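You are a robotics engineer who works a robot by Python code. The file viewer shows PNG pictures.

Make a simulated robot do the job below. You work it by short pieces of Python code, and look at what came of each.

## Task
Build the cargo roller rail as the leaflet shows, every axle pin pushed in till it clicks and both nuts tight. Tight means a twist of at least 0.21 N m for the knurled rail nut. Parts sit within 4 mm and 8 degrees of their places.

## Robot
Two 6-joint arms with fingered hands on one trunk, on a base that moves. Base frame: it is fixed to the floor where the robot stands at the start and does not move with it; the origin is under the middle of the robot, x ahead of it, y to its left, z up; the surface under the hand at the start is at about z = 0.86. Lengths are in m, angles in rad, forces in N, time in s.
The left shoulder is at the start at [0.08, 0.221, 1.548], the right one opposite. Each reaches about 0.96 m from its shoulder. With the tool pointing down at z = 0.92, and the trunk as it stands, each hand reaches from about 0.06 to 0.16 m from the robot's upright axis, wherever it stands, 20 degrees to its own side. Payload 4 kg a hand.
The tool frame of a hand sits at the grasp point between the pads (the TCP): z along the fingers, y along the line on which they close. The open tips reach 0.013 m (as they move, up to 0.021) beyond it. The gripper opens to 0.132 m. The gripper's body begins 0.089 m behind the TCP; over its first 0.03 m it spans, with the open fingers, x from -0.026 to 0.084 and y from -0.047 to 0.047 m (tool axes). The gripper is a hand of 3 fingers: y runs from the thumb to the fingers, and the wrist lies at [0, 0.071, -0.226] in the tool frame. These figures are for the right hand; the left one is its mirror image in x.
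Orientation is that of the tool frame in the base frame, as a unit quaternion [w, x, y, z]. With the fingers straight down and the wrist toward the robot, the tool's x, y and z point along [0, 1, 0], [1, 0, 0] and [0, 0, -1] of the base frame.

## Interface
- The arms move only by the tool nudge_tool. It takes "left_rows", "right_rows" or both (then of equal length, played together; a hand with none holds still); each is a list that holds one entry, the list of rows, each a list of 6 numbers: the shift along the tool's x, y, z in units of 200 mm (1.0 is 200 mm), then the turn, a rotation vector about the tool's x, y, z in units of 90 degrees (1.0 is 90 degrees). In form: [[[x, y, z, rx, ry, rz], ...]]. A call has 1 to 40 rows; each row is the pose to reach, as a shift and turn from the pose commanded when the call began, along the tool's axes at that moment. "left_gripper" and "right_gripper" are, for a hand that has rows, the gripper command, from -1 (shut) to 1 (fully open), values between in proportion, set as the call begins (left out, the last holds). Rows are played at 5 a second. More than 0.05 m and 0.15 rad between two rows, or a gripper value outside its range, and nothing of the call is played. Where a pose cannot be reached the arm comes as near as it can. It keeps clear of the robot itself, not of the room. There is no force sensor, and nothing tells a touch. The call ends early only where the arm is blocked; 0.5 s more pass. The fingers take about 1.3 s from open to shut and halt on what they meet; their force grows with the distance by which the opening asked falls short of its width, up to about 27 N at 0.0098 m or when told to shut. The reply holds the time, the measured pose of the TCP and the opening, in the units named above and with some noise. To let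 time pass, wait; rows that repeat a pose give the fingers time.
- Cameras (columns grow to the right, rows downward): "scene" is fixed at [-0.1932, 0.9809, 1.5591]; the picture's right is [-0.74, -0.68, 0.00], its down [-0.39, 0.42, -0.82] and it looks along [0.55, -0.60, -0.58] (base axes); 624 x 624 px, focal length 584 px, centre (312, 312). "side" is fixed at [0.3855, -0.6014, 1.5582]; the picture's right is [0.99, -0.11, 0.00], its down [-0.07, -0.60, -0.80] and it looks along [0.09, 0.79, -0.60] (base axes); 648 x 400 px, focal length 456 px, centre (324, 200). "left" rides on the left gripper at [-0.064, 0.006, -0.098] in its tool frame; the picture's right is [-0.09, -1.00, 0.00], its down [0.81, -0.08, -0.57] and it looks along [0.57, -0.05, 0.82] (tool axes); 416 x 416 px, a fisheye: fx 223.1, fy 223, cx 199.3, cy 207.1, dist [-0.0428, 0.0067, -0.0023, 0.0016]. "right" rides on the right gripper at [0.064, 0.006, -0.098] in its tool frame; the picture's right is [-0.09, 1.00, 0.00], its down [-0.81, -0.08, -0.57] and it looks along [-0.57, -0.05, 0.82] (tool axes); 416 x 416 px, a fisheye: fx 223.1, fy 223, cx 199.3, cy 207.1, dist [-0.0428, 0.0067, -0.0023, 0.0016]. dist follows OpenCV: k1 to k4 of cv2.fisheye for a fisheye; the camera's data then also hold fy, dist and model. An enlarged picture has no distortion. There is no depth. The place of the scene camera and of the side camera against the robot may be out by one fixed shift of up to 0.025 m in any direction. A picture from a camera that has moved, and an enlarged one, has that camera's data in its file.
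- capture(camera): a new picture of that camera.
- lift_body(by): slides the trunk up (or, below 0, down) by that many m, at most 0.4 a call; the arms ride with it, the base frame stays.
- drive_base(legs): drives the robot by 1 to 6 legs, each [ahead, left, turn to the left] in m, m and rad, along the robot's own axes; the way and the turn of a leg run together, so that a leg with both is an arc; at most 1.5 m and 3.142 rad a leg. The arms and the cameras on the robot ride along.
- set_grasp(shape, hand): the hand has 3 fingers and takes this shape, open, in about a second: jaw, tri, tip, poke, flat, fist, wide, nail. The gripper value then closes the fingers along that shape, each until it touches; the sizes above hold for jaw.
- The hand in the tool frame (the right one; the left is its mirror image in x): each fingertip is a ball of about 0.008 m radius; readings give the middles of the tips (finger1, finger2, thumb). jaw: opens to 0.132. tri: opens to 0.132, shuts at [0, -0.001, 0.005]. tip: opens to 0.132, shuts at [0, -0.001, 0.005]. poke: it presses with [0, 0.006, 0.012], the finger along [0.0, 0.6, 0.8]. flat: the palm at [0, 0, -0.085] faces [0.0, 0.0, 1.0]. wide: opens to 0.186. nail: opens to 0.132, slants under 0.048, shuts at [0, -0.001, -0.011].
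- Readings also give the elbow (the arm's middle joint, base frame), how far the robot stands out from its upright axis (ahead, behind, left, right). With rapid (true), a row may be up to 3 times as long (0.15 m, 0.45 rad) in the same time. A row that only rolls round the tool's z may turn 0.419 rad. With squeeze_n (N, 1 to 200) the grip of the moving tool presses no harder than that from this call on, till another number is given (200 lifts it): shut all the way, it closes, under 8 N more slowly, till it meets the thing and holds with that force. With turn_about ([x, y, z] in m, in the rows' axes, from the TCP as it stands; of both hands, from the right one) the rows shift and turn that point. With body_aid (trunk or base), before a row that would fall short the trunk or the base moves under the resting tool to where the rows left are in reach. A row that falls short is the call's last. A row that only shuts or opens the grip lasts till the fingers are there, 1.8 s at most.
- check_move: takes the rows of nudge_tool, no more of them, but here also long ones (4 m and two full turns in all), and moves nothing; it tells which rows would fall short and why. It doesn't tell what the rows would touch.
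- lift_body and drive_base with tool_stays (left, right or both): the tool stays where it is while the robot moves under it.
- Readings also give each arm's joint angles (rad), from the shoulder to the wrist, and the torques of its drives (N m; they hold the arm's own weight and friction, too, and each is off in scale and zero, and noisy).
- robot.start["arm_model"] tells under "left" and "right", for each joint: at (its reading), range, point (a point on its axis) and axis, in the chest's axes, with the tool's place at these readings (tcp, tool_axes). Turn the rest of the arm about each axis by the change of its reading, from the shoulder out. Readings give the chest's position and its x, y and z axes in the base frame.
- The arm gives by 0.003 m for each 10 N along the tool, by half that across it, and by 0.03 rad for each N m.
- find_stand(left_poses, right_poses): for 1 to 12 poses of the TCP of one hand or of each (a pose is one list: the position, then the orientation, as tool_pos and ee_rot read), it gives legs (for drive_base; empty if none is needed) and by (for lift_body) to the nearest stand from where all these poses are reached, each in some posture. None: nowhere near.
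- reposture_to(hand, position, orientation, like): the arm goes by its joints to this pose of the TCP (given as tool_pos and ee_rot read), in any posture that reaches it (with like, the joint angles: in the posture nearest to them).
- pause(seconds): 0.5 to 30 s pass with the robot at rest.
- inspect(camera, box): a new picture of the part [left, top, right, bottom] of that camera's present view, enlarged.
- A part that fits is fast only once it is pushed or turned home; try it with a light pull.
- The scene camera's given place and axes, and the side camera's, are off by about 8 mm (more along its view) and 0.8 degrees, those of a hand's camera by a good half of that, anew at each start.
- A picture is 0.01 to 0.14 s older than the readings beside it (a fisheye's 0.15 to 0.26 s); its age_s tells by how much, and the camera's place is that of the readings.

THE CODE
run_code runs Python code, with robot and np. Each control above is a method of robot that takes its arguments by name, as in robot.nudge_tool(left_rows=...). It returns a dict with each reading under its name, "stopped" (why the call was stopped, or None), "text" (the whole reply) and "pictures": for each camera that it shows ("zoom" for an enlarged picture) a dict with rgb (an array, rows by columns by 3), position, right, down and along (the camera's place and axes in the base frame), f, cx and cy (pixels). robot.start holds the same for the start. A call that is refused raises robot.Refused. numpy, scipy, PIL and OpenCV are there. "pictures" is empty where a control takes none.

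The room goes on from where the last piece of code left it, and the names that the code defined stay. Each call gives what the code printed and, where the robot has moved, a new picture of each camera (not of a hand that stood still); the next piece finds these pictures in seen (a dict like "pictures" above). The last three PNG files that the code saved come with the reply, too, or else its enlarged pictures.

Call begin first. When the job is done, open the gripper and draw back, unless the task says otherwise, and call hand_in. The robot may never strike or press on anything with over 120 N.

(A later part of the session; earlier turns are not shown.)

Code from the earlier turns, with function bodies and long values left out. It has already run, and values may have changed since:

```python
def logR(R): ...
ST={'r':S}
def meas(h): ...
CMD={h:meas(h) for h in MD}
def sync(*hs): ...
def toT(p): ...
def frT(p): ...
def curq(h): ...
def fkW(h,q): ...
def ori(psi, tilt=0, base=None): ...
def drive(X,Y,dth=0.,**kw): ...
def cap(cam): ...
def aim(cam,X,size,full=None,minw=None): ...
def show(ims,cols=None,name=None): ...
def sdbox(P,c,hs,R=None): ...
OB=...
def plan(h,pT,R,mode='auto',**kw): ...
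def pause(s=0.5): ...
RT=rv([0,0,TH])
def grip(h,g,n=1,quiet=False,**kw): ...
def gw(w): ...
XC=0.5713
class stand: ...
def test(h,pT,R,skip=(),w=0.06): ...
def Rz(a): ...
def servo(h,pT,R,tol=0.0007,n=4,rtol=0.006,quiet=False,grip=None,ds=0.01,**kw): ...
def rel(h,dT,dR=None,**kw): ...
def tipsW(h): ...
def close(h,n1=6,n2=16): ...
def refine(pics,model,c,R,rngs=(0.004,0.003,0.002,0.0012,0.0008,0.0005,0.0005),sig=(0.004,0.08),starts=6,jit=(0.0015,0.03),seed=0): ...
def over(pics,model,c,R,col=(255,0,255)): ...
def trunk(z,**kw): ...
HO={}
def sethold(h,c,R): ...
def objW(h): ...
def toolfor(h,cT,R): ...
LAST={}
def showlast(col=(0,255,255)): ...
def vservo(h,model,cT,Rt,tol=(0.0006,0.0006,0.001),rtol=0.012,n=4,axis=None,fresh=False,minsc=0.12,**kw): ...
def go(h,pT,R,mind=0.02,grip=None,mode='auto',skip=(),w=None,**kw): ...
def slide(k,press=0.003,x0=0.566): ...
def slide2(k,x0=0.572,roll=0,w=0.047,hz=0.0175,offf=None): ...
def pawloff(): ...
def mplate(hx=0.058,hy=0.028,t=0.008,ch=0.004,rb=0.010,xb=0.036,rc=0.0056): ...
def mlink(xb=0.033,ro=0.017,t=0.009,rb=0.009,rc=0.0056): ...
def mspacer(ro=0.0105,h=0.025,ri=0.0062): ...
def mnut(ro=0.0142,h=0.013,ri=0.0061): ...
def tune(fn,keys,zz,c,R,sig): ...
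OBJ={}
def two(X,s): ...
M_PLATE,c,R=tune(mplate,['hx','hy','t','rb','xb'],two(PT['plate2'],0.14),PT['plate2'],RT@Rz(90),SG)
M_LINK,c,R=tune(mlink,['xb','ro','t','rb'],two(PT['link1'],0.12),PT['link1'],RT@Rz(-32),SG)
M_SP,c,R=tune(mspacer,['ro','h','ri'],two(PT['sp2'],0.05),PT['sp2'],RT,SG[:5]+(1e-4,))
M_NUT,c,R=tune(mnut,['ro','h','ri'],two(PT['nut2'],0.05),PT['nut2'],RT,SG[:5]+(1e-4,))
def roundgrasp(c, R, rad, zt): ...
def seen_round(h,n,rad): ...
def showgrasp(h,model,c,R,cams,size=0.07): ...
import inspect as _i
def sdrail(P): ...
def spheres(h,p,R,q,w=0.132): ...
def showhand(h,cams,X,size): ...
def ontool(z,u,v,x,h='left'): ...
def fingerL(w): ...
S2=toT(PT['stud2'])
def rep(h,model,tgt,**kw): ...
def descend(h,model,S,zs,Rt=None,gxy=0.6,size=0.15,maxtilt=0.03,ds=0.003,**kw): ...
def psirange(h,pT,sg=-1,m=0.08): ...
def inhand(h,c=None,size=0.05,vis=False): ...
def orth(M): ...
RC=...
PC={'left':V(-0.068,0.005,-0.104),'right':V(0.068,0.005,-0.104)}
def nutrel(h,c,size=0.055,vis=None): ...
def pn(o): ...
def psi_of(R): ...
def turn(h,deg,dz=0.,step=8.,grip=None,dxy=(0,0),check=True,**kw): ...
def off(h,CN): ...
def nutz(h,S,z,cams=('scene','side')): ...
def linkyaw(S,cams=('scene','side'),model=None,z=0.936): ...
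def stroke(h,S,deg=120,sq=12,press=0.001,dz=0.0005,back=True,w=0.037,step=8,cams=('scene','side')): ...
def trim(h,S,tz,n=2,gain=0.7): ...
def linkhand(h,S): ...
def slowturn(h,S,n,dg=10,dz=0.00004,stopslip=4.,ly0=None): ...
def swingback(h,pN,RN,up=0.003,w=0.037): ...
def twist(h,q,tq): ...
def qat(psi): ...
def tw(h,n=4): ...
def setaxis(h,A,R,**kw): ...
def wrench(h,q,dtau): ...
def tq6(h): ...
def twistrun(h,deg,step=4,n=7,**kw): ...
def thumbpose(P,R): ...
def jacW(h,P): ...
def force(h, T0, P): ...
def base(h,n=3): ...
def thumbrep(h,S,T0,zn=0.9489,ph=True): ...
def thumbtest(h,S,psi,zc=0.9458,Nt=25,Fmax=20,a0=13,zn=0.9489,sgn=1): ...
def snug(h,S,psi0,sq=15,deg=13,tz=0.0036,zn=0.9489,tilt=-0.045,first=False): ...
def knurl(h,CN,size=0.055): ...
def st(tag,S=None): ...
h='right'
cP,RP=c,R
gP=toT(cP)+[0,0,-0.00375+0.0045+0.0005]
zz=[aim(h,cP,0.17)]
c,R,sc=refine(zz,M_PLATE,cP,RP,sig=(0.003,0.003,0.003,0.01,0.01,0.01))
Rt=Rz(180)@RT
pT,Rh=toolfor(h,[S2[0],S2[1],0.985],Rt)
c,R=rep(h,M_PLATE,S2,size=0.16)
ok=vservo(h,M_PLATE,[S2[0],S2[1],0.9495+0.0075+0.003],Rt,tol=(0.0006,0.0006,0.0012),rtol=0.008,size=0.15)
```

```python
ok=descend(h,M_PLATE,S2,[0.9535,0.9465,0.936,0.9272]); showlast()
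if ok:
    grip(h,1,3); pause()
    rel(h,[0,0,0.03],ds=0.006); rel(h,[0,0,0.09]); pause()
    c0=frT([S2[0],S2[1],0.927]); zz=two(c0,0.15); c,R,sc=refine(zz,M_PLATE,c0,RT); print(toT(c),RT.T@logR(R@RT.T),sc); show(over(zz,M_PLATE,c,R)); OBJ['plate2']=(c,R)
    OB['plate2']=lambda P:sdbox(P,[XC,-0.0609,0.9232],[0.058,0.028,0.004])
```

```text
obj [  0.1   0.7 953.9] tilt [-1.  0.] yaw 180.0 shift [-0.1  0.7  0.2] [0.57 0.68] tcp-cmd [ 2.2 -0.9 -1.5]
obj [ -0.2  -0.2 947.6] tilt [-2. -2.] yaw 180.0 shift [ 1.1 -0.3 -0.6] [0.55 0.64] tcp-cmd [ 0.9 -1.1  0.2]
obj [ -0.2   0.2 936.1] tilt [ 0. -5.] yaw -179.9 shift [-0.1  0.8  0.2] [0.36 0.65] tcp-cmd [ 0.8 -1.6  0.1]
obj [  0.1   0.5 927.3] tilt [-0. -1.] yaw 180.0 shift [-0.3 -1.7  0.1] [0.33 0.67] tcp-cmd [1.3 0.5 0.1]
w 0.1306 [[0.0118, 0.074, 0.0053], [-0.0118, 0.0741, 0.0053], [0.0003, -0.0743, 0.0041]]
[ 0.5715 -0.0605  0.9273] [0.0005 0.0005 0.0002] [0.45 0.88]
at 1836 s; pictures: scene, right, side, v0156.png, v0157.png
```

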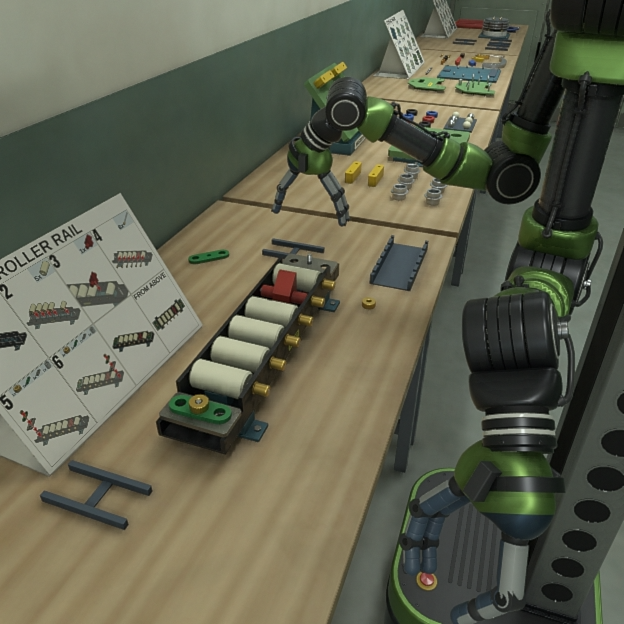

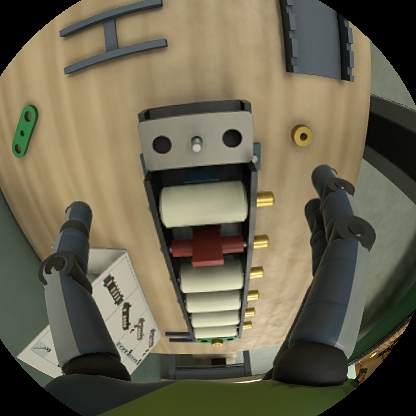

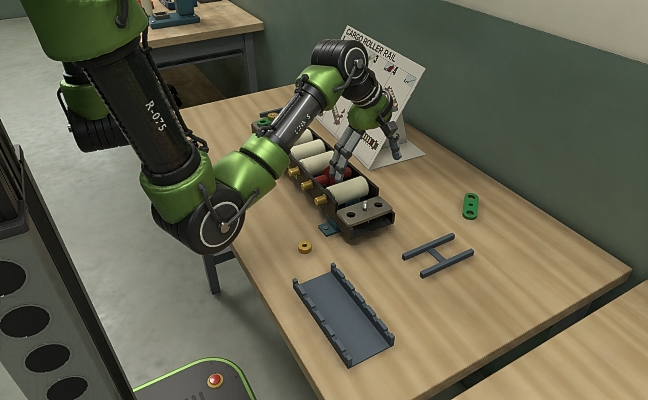

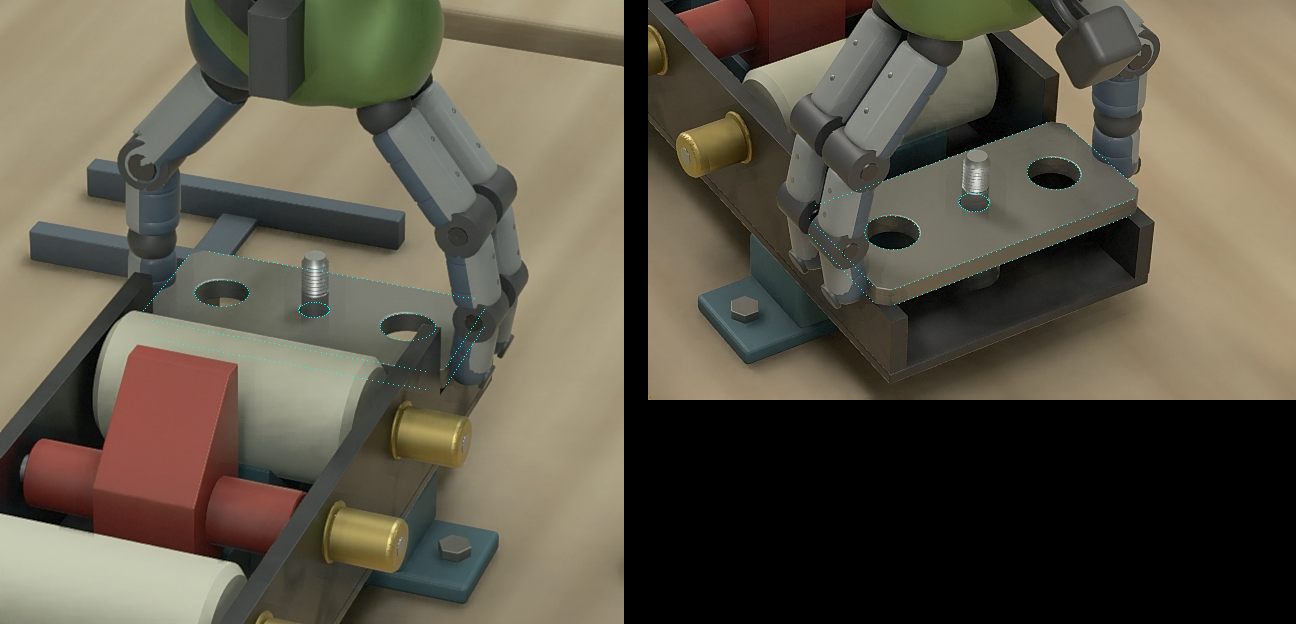

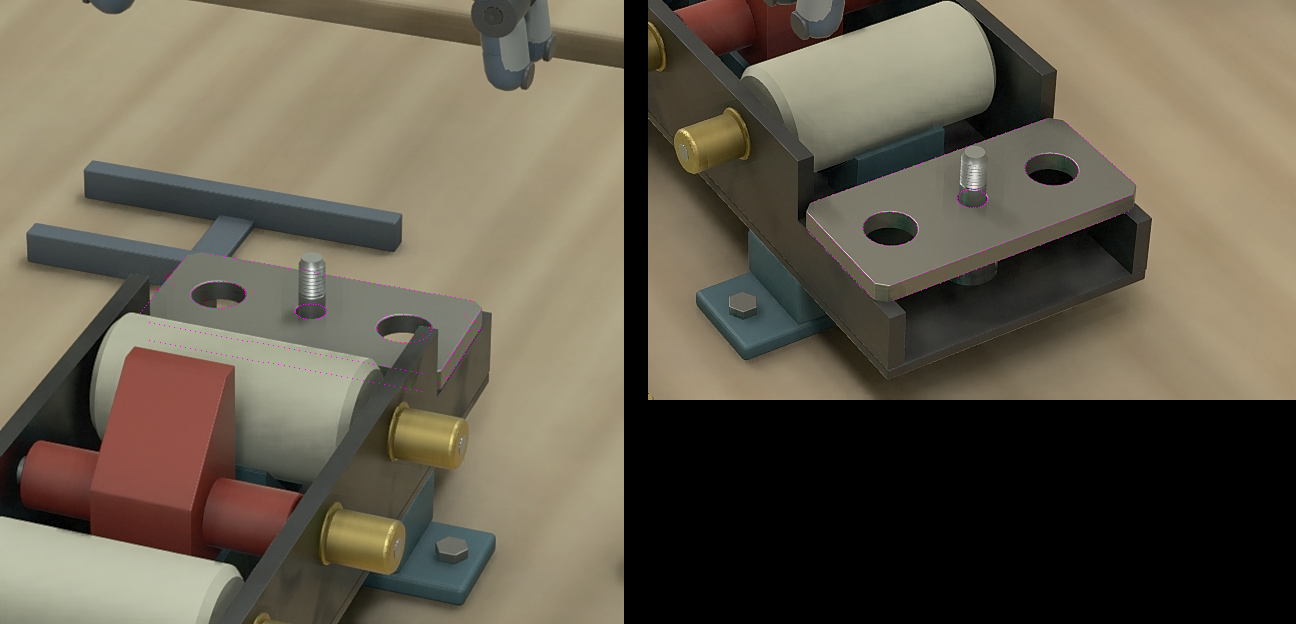

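```python
cL,RL=OBJ['link2']; yl=np.degrees(np.arctan2(*(RT.T@RL[:,0])[[1,0]])); RLk=ori(yl-180); gL=toT(cL-0.0019*RLk[:,1]); gL[2]=0.872
for X in (0.05,0.08):
  for Y in (0.06,0.12,0.2):
    for z in (1.26,1.30,1.34,1.38):
      with stand(X,Y,z):
        t=test(h,gL,RLk,w=0.114,skip=['table']); 
        if t: print(X,Y,z,t,test(h,gL+[0,0,0.15],RLk,w=0.114,skip=['table']))
print(ST['r']['text'][-420:])
import inspect; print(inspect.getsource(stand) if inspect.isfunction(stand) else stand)
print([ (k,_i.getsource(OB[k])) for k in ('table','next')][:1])
```

```text
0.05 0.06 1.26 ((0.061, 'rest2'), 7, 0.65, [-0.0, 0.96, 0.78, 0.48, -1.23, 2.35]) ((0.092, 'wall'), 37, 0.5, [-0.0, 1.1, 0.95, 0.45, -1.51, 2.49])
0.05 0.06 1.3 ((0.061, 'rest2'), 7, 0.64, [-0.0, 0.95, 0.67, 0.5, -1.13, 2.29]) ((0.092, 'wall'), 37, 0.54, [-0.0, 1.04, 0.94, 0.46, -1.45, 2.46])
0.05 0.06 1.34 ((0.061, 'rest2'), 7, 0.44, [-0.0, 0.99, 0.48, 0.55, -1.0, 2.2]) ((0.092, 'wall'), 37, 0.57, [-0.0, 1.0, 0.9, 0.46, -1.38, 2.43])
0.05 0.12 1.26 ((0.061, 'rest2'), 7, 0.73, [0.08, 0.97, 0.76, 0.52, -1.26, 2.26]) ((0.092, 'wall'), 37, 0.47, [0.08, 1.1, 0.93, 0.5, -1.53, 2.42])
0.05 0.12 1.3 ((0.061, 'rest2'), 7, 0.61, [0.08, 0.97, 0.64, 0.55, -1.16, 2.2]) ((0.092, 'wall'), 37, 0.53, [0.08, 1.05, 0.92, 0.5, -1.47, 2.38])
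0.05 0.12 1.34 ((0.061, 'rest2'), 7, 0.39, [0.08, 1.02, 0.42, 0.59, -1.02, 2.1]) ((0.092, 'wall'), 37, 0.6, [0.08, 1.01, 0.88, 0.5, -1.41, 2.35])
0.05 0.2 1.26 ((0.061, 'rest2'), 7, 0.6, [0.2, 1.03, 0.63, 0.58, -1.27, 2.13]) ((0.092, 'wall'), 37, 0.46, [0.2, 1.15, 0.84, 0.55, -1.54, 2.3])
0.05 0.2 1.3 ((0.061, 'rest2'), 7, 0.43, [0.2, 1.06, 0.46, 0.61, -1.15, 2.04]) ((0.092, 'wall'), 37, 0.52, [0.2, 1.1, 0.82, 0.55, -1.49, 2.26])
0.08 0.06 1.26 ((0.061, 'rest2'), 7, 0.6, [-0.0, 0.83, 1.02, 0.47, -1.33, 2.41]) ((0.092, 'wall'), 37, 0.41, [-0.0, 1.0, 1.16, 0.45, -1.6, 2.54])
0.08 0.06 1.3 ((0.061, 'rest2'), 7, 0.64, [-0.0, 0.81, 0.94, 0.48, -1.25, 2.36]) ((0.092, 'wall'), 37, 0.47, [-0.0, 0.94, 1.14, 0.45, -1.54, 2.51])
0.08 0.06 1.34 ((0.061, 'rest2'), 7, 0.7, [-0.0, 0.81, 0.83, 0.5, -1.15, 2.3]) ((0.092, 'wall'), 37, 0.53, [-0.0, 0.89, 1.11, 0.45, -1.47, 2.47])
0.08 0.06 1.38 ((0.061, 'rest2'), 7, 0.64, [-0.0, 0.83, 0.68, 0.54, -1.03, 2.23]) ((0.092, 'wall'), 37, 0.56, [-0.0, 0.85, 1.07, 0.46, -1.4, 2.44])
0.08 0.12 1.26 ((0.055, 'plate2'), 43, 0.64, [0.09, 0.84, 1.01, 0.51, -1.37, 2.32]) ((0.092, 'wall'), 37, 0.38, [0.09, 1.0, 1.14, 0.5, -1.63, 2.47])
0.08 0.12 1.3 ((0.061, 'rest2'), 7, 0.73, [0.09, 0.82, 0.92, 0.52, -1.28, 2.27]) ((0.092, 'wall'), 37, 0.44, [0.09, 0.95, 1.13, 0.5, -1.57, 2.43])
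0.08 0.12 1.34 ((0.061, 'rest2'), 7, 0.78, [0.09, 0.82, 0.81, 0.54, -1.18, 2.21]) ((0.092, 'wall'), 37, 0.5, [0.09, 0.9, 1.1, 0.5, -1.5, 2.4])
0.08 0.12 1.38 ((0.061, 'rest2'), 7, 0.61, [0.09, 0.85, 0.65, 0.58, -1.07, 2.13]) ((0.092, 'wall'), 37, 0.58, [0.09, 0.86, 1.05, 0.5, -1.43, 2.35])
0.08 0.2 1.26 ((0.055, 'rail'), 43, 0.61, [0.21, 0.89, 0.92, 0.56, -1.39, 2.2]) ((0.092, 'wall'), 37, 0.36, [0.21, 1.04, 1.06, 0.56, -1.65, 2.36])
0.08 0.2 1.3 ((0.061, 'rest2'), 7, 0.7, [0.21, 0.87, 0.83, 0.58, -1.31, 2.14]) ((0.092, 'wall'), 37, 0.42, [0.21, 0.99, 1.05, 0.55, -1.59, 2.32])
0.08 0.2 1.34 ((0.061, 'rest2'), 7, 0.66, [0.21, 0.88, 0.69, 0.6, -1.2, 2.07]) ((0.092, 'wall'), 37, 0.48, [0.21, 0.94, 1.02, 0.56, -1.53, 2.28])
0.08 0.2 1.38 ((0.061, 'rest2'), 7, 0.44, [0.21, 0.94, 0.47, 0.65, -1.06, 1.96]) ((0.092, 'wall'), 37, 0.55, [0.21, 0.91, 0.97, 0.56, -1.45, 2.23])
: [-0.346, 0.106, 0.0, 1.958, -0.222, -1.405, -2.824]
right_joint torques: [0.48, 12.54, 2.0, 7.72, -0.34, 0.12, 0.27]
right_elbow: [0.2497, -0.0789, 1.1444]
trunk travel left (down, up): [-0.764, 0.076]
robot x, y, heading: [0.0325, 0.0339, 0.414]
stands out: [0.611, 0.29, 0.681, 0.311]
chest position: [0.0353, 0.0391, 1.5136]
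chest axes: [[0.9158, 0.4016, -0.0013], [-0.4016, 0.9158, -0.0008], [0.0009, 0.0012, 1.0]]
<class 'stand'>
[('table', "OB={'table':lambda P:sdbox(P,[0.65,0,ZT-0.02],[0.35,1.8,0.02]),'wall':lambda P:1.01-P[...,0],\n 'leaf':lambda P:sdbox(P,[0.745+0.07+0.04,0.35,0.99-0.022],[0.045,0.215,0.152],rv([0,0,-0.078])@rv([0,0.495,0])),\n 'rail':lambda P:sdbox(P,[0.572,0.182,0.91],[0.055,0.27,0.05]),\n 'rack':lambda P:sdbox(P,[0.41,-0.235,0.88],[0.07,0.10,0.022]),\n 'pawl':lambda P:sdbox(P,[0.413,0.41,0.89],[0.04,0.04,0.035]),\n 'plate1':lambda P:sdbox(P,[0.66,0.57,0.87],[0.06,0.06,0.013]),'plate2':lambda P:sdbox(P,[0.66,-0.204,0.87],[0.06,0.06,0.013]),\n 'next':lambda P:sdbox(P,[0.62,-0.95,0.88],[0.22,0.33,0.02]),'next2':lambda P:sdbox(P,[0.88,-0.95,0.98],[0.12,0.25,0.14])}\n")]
at 1836 s; pictures: none, as the robot has not moved
```

```python
with stand(0.05,0.06,1.32):
    p,R=fkW('left',curq('left')); C,rr=spheres('left',p,R,curq('left'),0.04); print('left hand',toT(p),(OB['table'](C@RT)-rr).min())
go(h,[0.55,-0.19,1.16],ori(150),grip=gw(0.114))
ps_,c=plan(h,[0.58,-0.19,1.17],ori(-140),'joint'); print(c, min(p[0][2] for p in ps_))
go(h,[0.58,-0.19,1.17],ori(-140),mode='joint',mind=0.05)
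drive(0.048,0.06)
go(h,[0.72,-0.16,1.25],ori(-137)); trunk(1.32); print(toT(meas(h)[0]),toT(meas('left')[0]))
```

```text
left hand [0.1879 0.7014 0.8612] 0.0704266151896644
right at [ 0.5498 -0.1875  1.1589] err mm [-0.2  2.5 -1.1] rot [-0.004 -0.001 -0.001] w 0.1132
{'d': (0.2, 'rack', 10, 43), 'e': 0.0, 'marg': 0.17, 'jump': 0.12, 'q': array([ 0.09,  0.3 ,  2.11,  0.49, -1.84,  2.63])} 1.1601251415630225
right at [ 0.5813 -0.1904  1.1709] err mm [ 1.3 -0.4  0.9] rot [ 0.002 -0.004 -0.004] w 0.1131
base [0.0483 0.061  0.0027] None
right at [ 0.7189 -0.1612  1.2494] err mm [-1.1 -1.2 -0.6] rot [ 0.005  0.004 -0.003] w 0.1131
chest [0.0241, 0.0777, 1.3202] None
[ 0.7196 -0.1612  1.0555] [0.1864 0.7045 0.8606]
at 1853 s; pictures: scene, right, left, side
```

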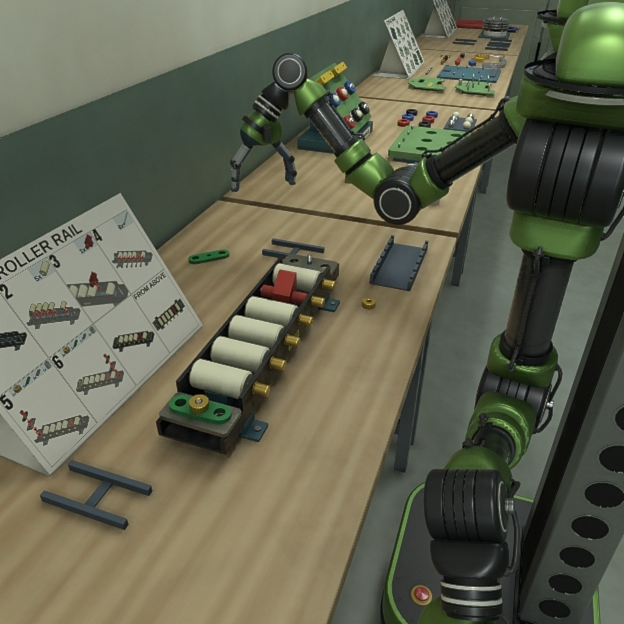

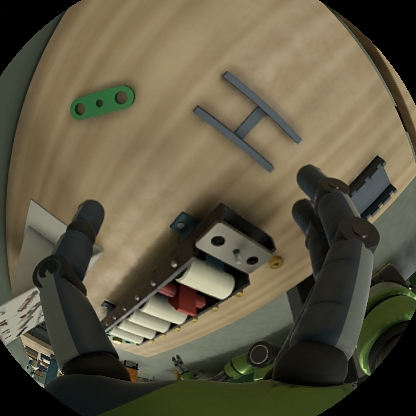

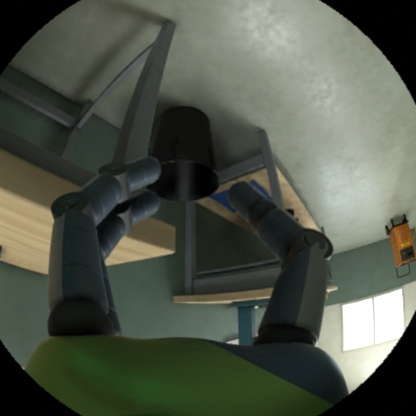

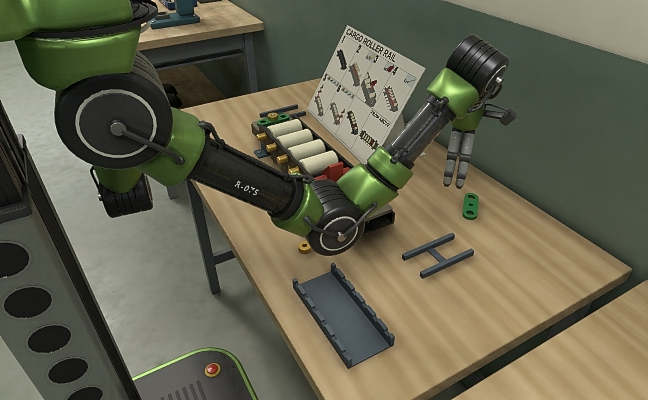

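```python
c,R,sc=refine(two(cL,0.13),M_LINK,cL,RL); print(RT.T@(c-cL)*1000,sc)
go(h,gL+[0,0,0.13],RLk); go(h,gL+[0,0,0.03],RLk,mind=0.012)
servo(h,gL+[0,0,0.012],RLk,n=3)
zz=[aim(h,cL,0.15)]; c,R,sc=refine(zz,M_LINK,cL,RL,sig=(0.003,0.003,0.003,0.01,0.01,0.02)); dL=RT.T@(c-cL); print('hand cam sees link off',dL*1000,RT.T@logR(R@RL.T),sc)
showgrasp(h,M_LINK,cL,RL,('scene','side',h),size=0.14)
```

```text
[ 0.0322 -0.0118 -0.0069] [0.77 0.7 ]
right at [ 0.8533 -0.1087  1.0012] err mm [ 1.5  1.5 -0.8] rot [0.003 0.005 0.003] w 0.1131
right at [ 0.8494 -0.1096  0.9043] err mm [-2.4  0.6  2.3] rot [0.004 0.002 0.003] w 0.1131
servo 3 at [ 0.8508 -0.1107  0.8844] err [-1.  -0.6  0.4] rot [-6. -1.  3.] cmd-tgt [ 0.8 -0.3 -0.5]
hand cam sees link off [ 0.4544 -1.5867  0.7896] [0.0005 0.0002 0.0018] [0.8]
at 1861 s; pictures: scene, right, side, v0158.png
```

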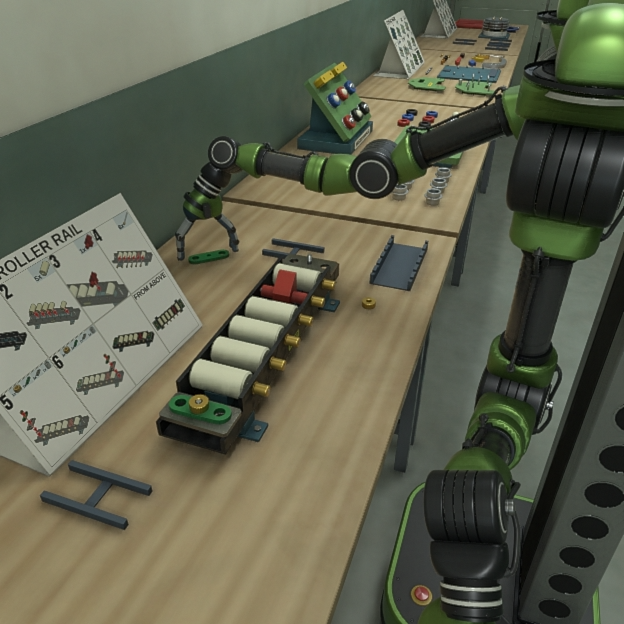

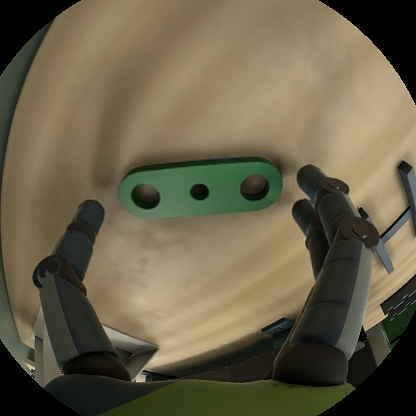

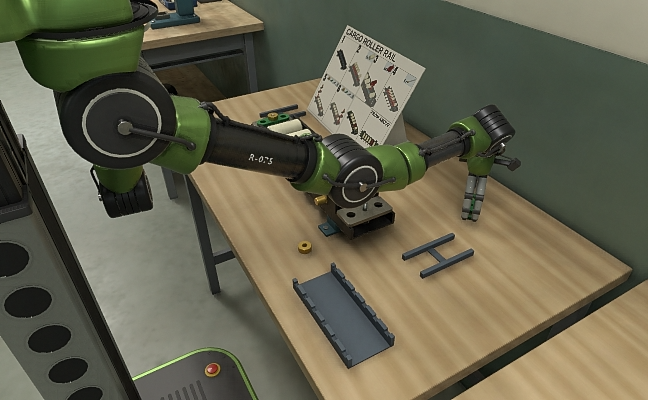

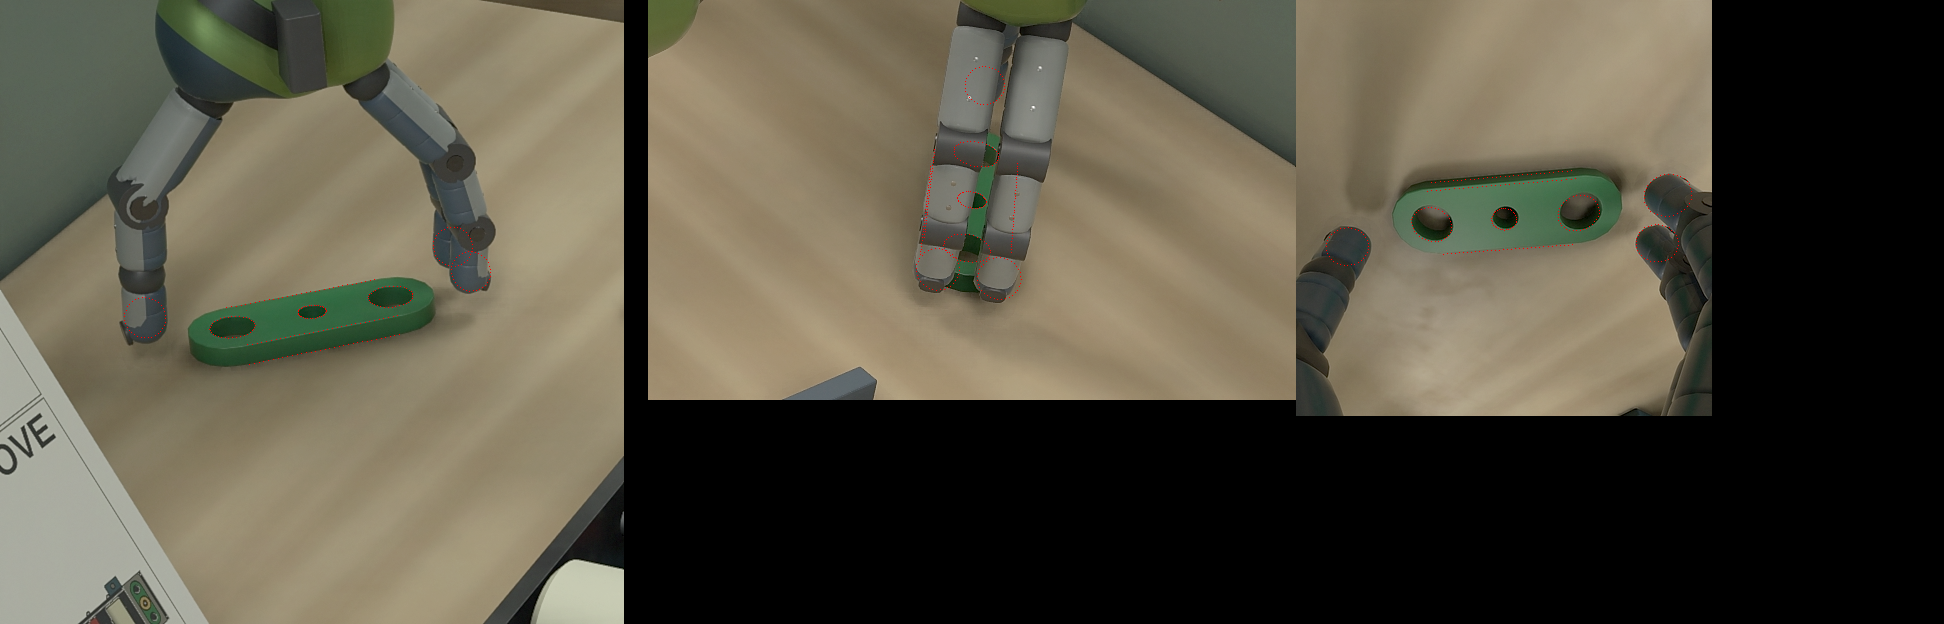

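```python
for X,Y,z,p in[(0.048,0.06,1.32,[0.80,-0.11,0.90]),(0.048,0.06,1.32,[0.745,-0.11,0.92]),(0.048,0.06,1.40,[0.745,-0.11,0.92]),(0.048,0.06,1.47,[0.745,-0.11,0.92]),(0.048,0.18,1.47,[0.745,-0.11,0.92]),(0.048,0.30,1.47,[0.745,-0.11,0.92]),(0.048,0.30,1.44,[0.745,-0.11,0.92])]:
    with stand(X,Y,z): print(X,Y,z,p,test(h,p,ori(-150),w=0.097))
with stand(0.048,0.30,1.46):
    for z in(1.0,0.942): print(test(h,[S2[0],S2[1],z],ori(-180),w=0.1,skip=['stud2','plate2']))
```

```text
0.048 0.06 1.32 [0.8, -0.11, 0.9] ((0.028, 'table'), 0, 0.36, [-0.03, 0.71, 1.15, 0.33, -1.25, 2.64])
0.048 0.06 1.32 [0.745, -0.11, 0.92] ((0.036, 'rest2'), 0, 0.3, [-0.03, 0.57, 1.46, 0.31, -1.41, 2.7])
0.048 0.06 1.4 [0.745, -0.11, 0.92] ((0.036, 'rest2'), 0, 0.37, [-0.03, 0.51, 1.32, 0.33, -1.22, 2.63])
0.048 0.06 1.47 [0.745, -0.11, 0.92] ((0.036, 'rest2'), 0, 0.44, [-0.03, 0.5, 1.14, 0.36, -1.03, 2.56])
0.048 0.18 1.47 [0.745, -0.11, 0.92] ((0.036, 'rest2'), 0, 0.68, [0.18, 0.53, 1.08, 0.49, -1.1, 2.33])
0.048 0.3 1.47 [0.745, -0.11, 0.92] ((0.036, 'rest2'), 0, 0.83, [0.38, 0.66, 0.86, 0.59, -1.13, 2.09])
0.048 0.3 1.44 [0.745, -0.11, 0.92] ((0.036, 'rest2'), 0, 0.8, [0.38, 0.65, 0.97, 0.57, -1.21, 2.14])
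((0.043, 'rail'), 1, 0.18, [0.36, 0.12, 1.96, 0.23, -1.42, 2.83])
((0.01, 'rail'), 5, 0.22, [0.36, 0.07, 1.84, 0.24, -1.25, 2.79])
at 1861 s; pictures: none, as the robot has not moved
```

```python
grip(h,gw(0.106),2)
servo(h,gL+[0.0003,-0.0004,0.004],RLk,tol=0.0007,n=3)
for i in range(4):
    rel(h,[0,0,-0.002],ds=0.002); pause(); lag=meas(h)[0][2]-CMD[h][0][2]; print(toT(CMD[h][0]),toT(meas(h)[0]),tipsW(h)[:,2])
    if CMD[h][0][2]<0.8712 and lag>0.002: break
grip(h,-1,squeeze_n=5); pause(); grip(h,-1,2,squeeze_n=8); pause(); print(toT(meas(h)[0]),tipsW(h)[:,2])
c,R,sc=refine([aim('scene',cL,0.13),aim(h,cL,0.15)],M_LINK,cL,RL); print(RT.T@(c-cL)*1000,sc); sethold(h,c,R)
def linkinhand(h):
    c,R=objW(h); full=cap(h); z=aim(h,c,0.15,full=full); c2,R2,sc=refine([z],M_LINK,c,R,sig=(0.004,0.004,0.004,0.04,0.04,0.04),starts=3)
    Rtool=np.c_[full['right'],full['down'],full['along']]@RC[h].T; print('in hand',((PC[h]+Rtool.T@(c2-full['position']))*1000).round(1),'axis',(Rtool.T@R2[:,0]*1000).round(0),'normal',(Rtool.T@R2[:,2]*1000).round(0),sc,'t',ST['r']['clock'])
rel(h,[0,0,0.010],ds=0.003); pause(); linkinhand(h); pause(5); linkinhand(h)
c,R=rep(h,M_LINK,toT(cL),size=0.13,cams=('scene',h)); showlast()
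```

```text
w 0.1048 [[0.013, 0.0599, 0.005], [-0.0123, 0.0609, 0.0055], [0.0001, -0.0618, 0.0041]]
servo 3 at [ 0.8518 -0.1098  0.8763] err [-0.3  0.8  0.3] rot [ 5. -3.  3.] cmd-tgt [ 1.5 -0.9  0.6]
[ 0.8536 -0.1115  0.8746] [ 0.8518 -0.1101  0.875 ] [0.8689 0.8692 0.871 ]
[ 0.8536 -0.1115  0.8726] [ 0.8526 -0.1102  0.8742] [0.8682 0.8685 0.87  ]
[ 0.8536 -0.1115  0.8706] [ 0.8524 -0.1096  0.8726] [0.8673 0.8674 0.8679]
w 0.0943 [[0.012, 0.0577, 0.0056], [-0.0119, 0.0567, 0.0054], [-0.0002, -0.0564, 0.0036]]
w 0.0922 [[0.012, 0.0577, 0.0056], [-0.0119, 0.0567, 0.0054], [0.0002, -0.055, 0.0043]]
[ 0.8523 -0.1095  0.8727] [0.8679 0.8683 0.869 ]
[1.6254 1.0071 0.1558] [0.44 0.7 ]
in hand [-0.2 -0.  -3.4] axis [   14. -1000.    -6.] normal [   19.     6. -1000.] [0.78] t 1873.1
in hand [-0.2 -0.  -3.4] axis [   14. -1000.    -6.] normal [   19.     6. -1000.] [0.78] t 1878.1
obj [  0.5   0.1 875.9] tilt [ -3. -11.] yaw 42.6 shift [-1.8 -0.8 -0.8] [0.66 0.66] tcp-cmd [-0.7  1.9  0.1]
at 1879 s; pictures: scene, right, side, v0159.png
```

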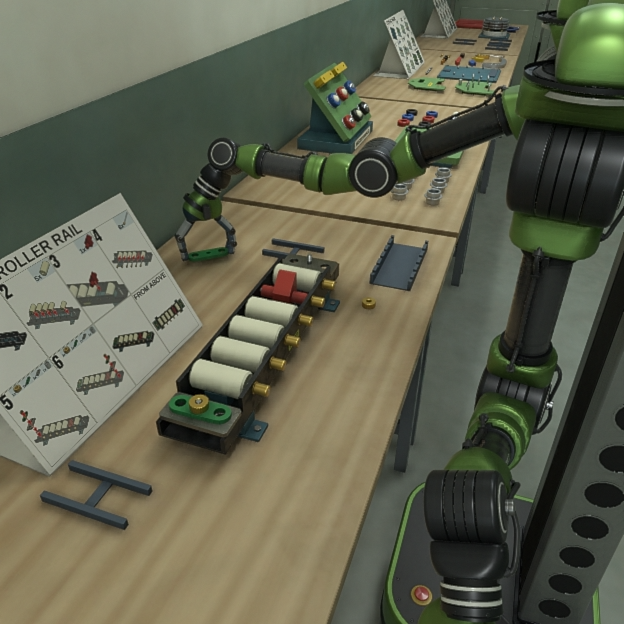

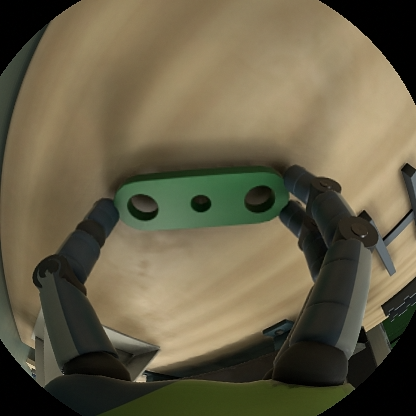

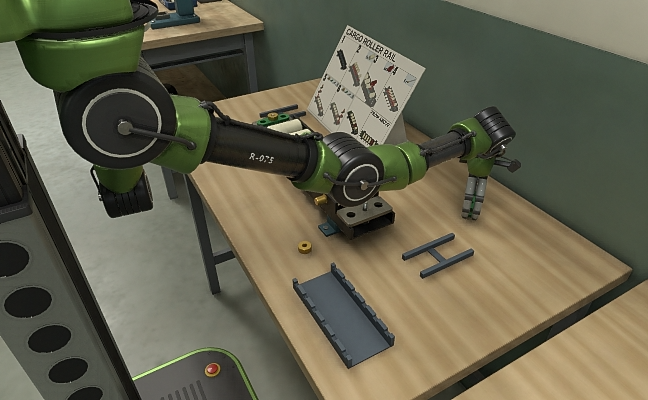

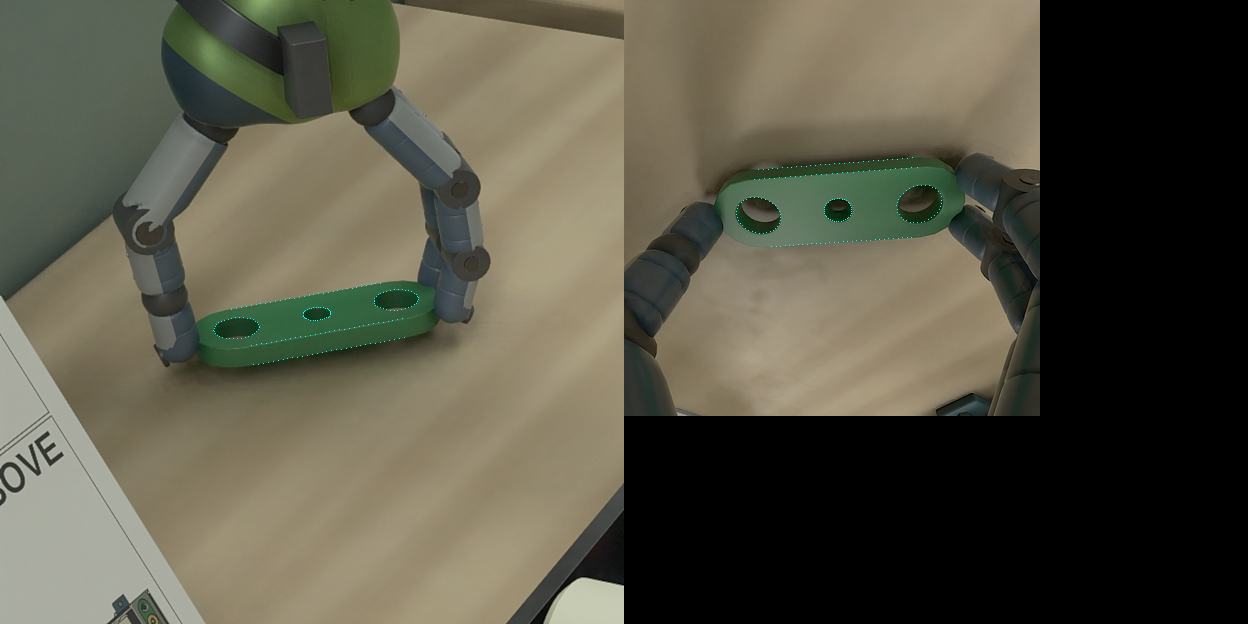

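```python
rel(h,[0,0,0.015],ds=0.008); go(h,[0.755,-0.105,0.905],ori(-148),mind=0.015)
trunk(1.45,tool_stays='right'); sync(); print(toT(meas(h)[0])); linkinhand(h)
drive(0.048,0.30,tool_stays='right'); print(toT(meas(h)[0])); pause(); linkinhand(h)
```

```text
right at [ 0.7568 -0.1057  0.9039] err mm [ 1.8 -0.7 -1.1] rot [-0.003  0.003  0.009] w 0.0928
chest [0.0244, 0.0773, 1.4516] None
[ 0.757  -0.1052  0.9036]
in hand [ 0.1  0.2 -3.4] axis [   12. -1000.    -1.] normal [   19.     1. -1000.] [0.74] t 1883.2
base [ 0.0511  0.2967 -0.0003] None
[ 0.7562 -0.1097  0.905 ]
in hand [ 0.2  0.2 -3.5] axis [   13. -1000.    -2.] normal [   17.     2. -1000.] [0.74] t 1889.0
at 1889 s; pictures: scene, right, left, side, 5065_zoom.png, 5069_zoom.png
```

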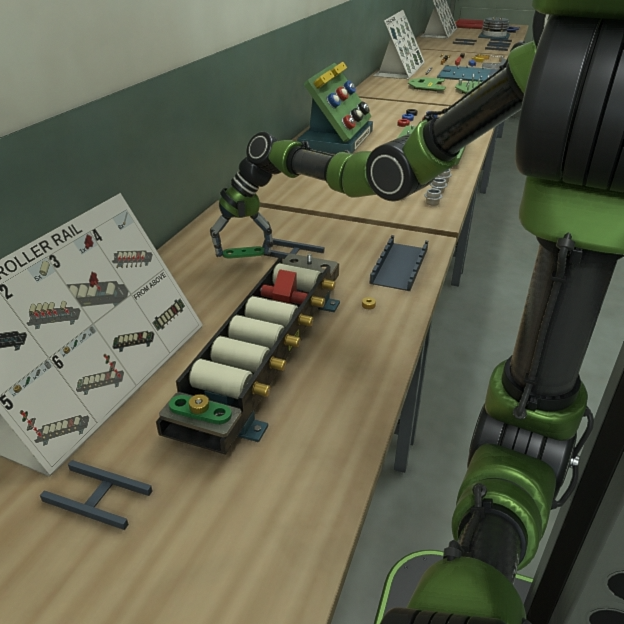

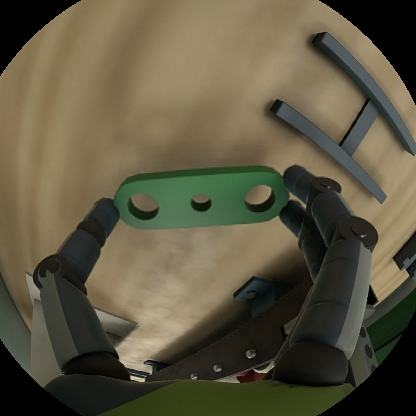

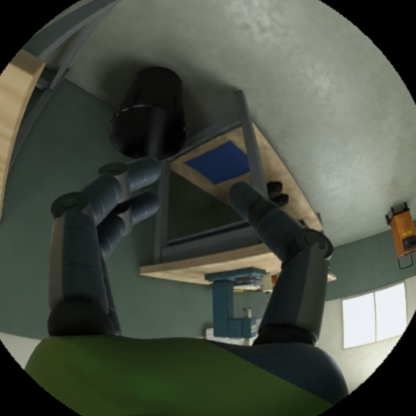

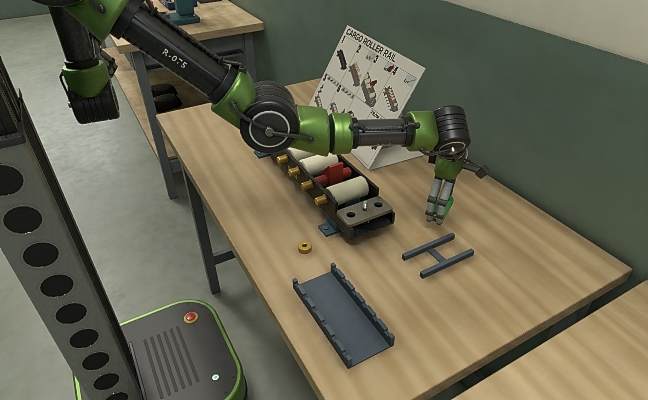

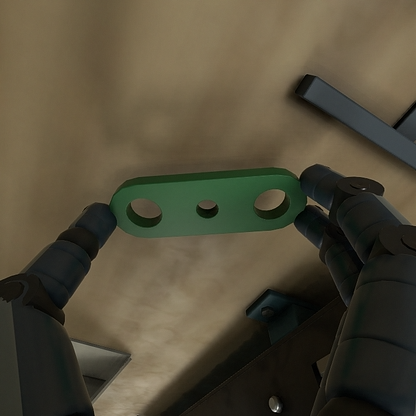

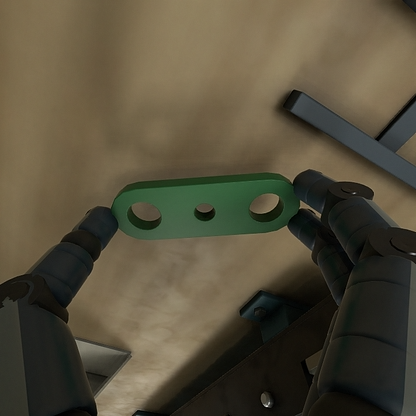

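```python
go(h,[0.74,-0.11,1.0],ori(-155),mind=0.015)
pT,Rh=toolfor(h,[0.60,-0.08,1.0],RT); print(psi_of(Rh)); go(h,pT,Rh,mind=0.015)
pT,Rh=toolfor(h,[S2[0],S2[1],0.982],RT); go(h,pT,Rh,mind=0.012)
c,R=rep(h,M_LINK,S2,size=0.13)
ok=vservo(h,M_LINK,[S2[0],S2[1],0.9495+0.009+0.003],RT,tol=(0.0007,0.0007,0.0015),rtol=0.012,size=0.13,n=4)
print(ok); showlast()
if ok:
    ok=descend(h,M_LINK,S2,[0.954,0.945,0.937],size=0.13); showlast()
```

```text
right at [ 0.7355 -0.1089  1.001 ] err mm [-4.5  1.1  1. ] rot [ 0.    -0.003  0.007] w 0.0928
-179.26620247111052
right at [ 0.5976 -0.0783  1.0067] err mm [-5.   1.7  1.9] rot [ 0.001 -0.002  0.004] w 0.0928
right at [ 0.5692 -0.06    0.9887] err mm [-4.8  0.9  1.9] rot [-0.003  0.003  0.004] w 0.0928
obj [ -5.4   1.5 985. ] tilt [3. 8.] yaw -0.2 shift [ 0.1 -0.5 -0. ] [0.75 0.81] tcp-cmd [-5.5  2.   3. ]
  1 err [ 3.8 -0.2 -2.8] rot [ 3.  0. -4.] shift [0.4 0.1 0.6] [0.74 0.78]
  2 err [ 1.7 -0.3 -0.7] rot [ 2.  2. -5.] shift [ 0.1  1.1 -1.8] [0.72 0.77]
  3 err [-0.7 -0.4  0.6] rot [-4. -0.  6.] shift [ 0.6 -0.9  1. ] [0.7  0.78]
  4 err [-0.6 -0.5  0. ] rot [ 1. -2. -2.] shift [-0.7 -0.9  0.9] [0.72 0.76]
True
obj [  0.3   0.2 953.7] tilt [ -3. -10.] yaw -0.1 shift [ 1.   1.3 -0.3] [0.64 0.84] tcp-cmd [-2.8  0.4 -0.1]
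obj [ -0.   -0.4 945. ] tilt [ -3. -11.] yaw -0.1 shift [-1.1 -1.1 -1.4] [0.58 0.75] tcp-cmd [-1.9  1.   1.4]
obj [  0.4  -0.4 936.7] tilt [ -2. -11.] yaw -0.1 shift [-0.8 -0.9  0.9] [0.61 0.53] tcp-cmd [-0.7  1.7  0.1]
at 1903 s; pictures: scene, right, side, v0160.png, v0161.png
```

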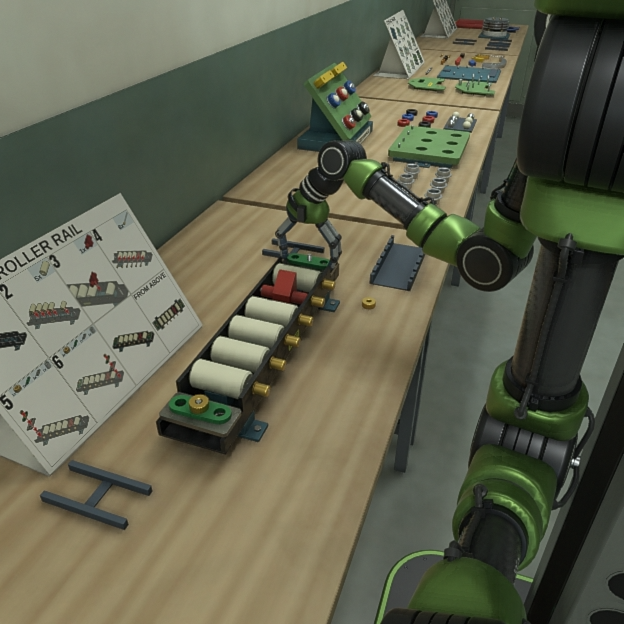

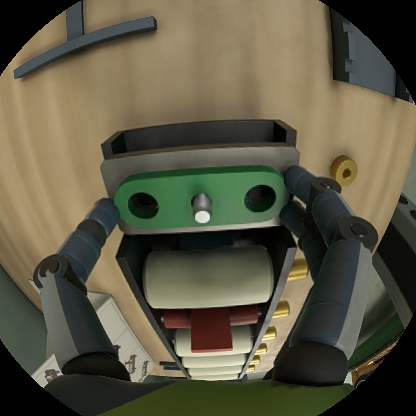

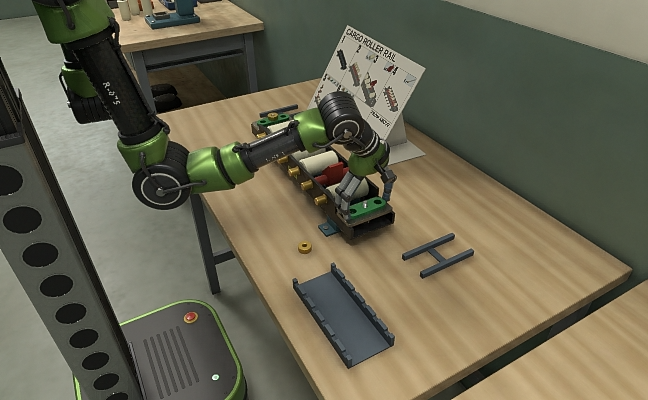

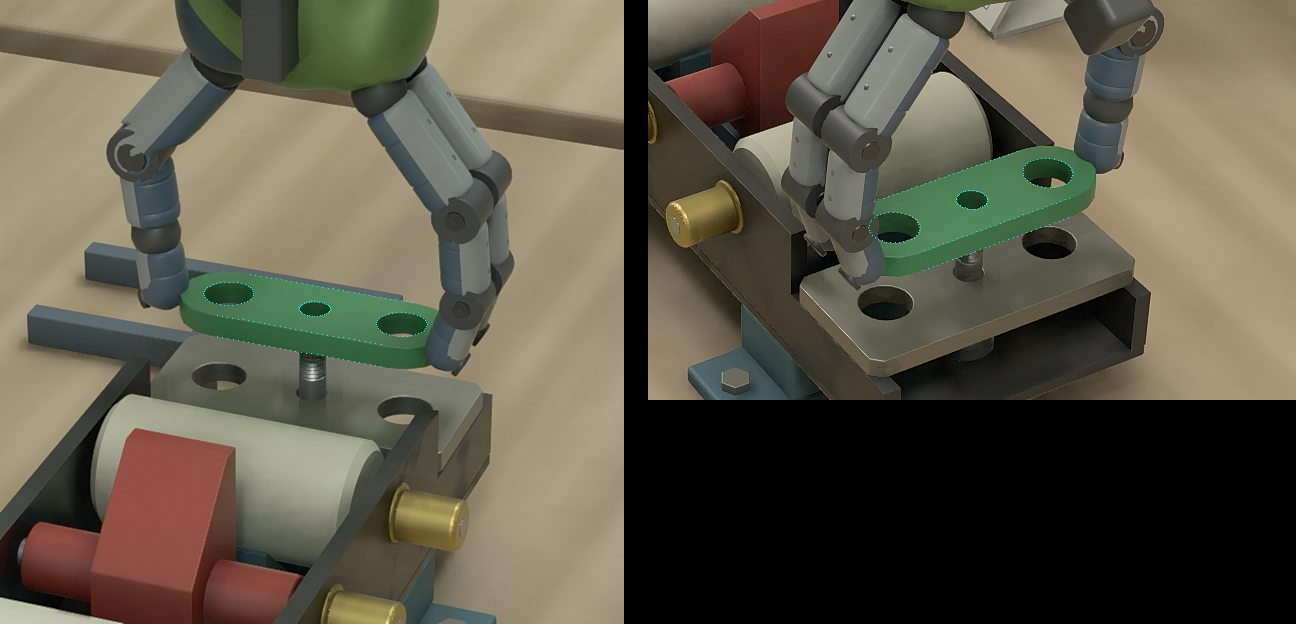

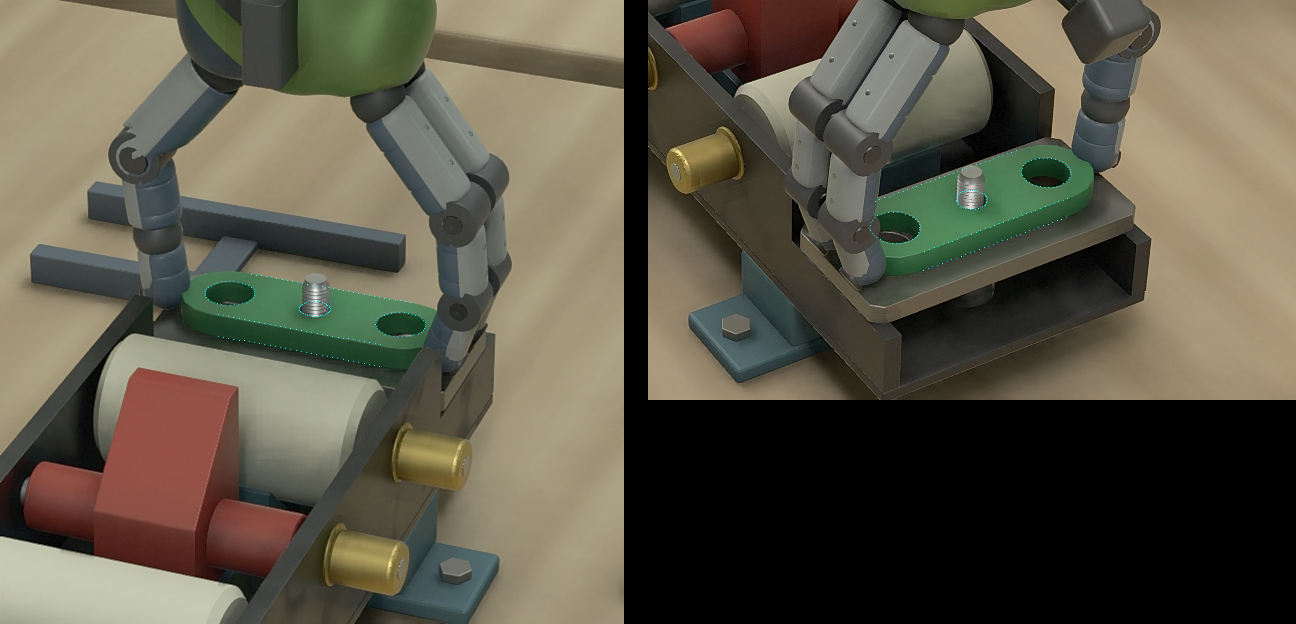

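```python
grip(h,gw(0.112),2); pause()
rel(h,[0,0,0.03],ds=0.006); rel(h,[0,0,0.07]); pause()
print('link',linkyaw(S2),toT(LAST['lk'][1])); a=over(LAST['lk'][0],M_LINK,*LAST['lk'][1:]); print('plate',linkyaw(S2,model=M_PLATE,z=0.927),toT(LAST['lk'][1])); show(a)
OB['link2']=lambda P:sdbox(P,[XC,-0.0609,0.9315],[0.05,0.017,0.0045])
grip(h,gw(0.042),2); trunk(1.56); drive(-0.02,0.29)
cN=OBJ['nut2'][0]; RN=ori(-175); gN,wN=roundgrasp(cN,RN,0.0142,0.8695); print(gN,test(h,gN,RN,w=0.04,skip=['nut2','table']))
for psi in(-50,-60,-90,-150,-180): print(psi,test(h,[S2[0],S2[1],0.953],ori(psi),w=0.036,skip=['stud2','link2']))
go(h,[0.46,-0.045,1.05],RN); go(h,gN+[0,0,0.10],RN,mind=0.012); go(h,gN+[0,0,0.03],RN,mind=0.008,skip=['nut2'])
servo(h,gN+[0,0,0.015],RN,n=3); d=seen_round(h,'nut2',[0.0142,0.0061])
showgrasp(h,M_NUT,cN,RT,('scene','side',h),size=0.09)
```

```text
w 0.1109 [[0.0122, 0.0637, 0.0053], [-0.0115, 0.0645, 0.005], [0.0, -0.0649, 0.0037]]
link (-0.1, array([0.63, 0.66])) [ 0.5717 -0.0612  0.9363]
plate (-0.3, array([0.26, 0.54])) [ 0.5709 -0.062   0.9287]
w 0.042 [[0.0118, 0.0285, 0.0063], [-0.0131, 0.0297, 0.0048], [0.0002, -0.0295, 0.0046]]
chest [-0.071, 0.2949, 1.5611] None
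base [-0.0238  0.2968  0.0037] None
[ 0.4311 -0.0429  0.874 ] ((0.022, 'rail'), 32, 0.51, [0.38, -0.12, 1.56, 0.4, -0.83, 2.49])
-50 ((0.013, 'plate2'), 0, 0.06, [0.32, 0.67, 0.67, 0.37, -1.94, 0.58])
-60 ((0.013, 'plate2'), 0, 0.1, [0.34, 0.63, 0.74, 0.46, -1.91, 0.74])
-90 ((0.013, 'plate2'), 0, 0.28, [0.38, 0.51, 0.96, 0.65, -1.73, 1.21])
-150 ((0.013, 'plate2'), 0, 0.84, [0.36, 0.28, 1.31, 0.57, -1.16, 2.15])
-180 ((0.013, 'plate2'), 0, 0.22, [0.29, 0.22, 1.39, 0.23, -0.95, 2.78])
right at [ 0.4586 -0.0435  1.0501] err mm [-1.4  1.5  0.1] rot [ 0.003 -0.     0.   ] w 0.0417
right at [ 0.4297 -0.041   0.9735] err mm [-1.4  1.9 -0.5] rot [0.002 0.001 0.   ] w 0.0417
right at [ 0.4303 -0.0425  0.9041] err mm [-0.8  0.3  0.1] rot [0.002 0.001 0.   ] w 0.0417
servo 3 at [ 0.4305 -0.0422  0.889 ] err [-0.6  0.7  0. ] rot [0. 0. 2.] cmd-tgt [ 1.4 -0.2 -1.4]
 seen nut2 [-0.3  1.   0. ] 0.90
at 1922 s; pictures: scene, right, left, side, v0162.png, v0163.png
```

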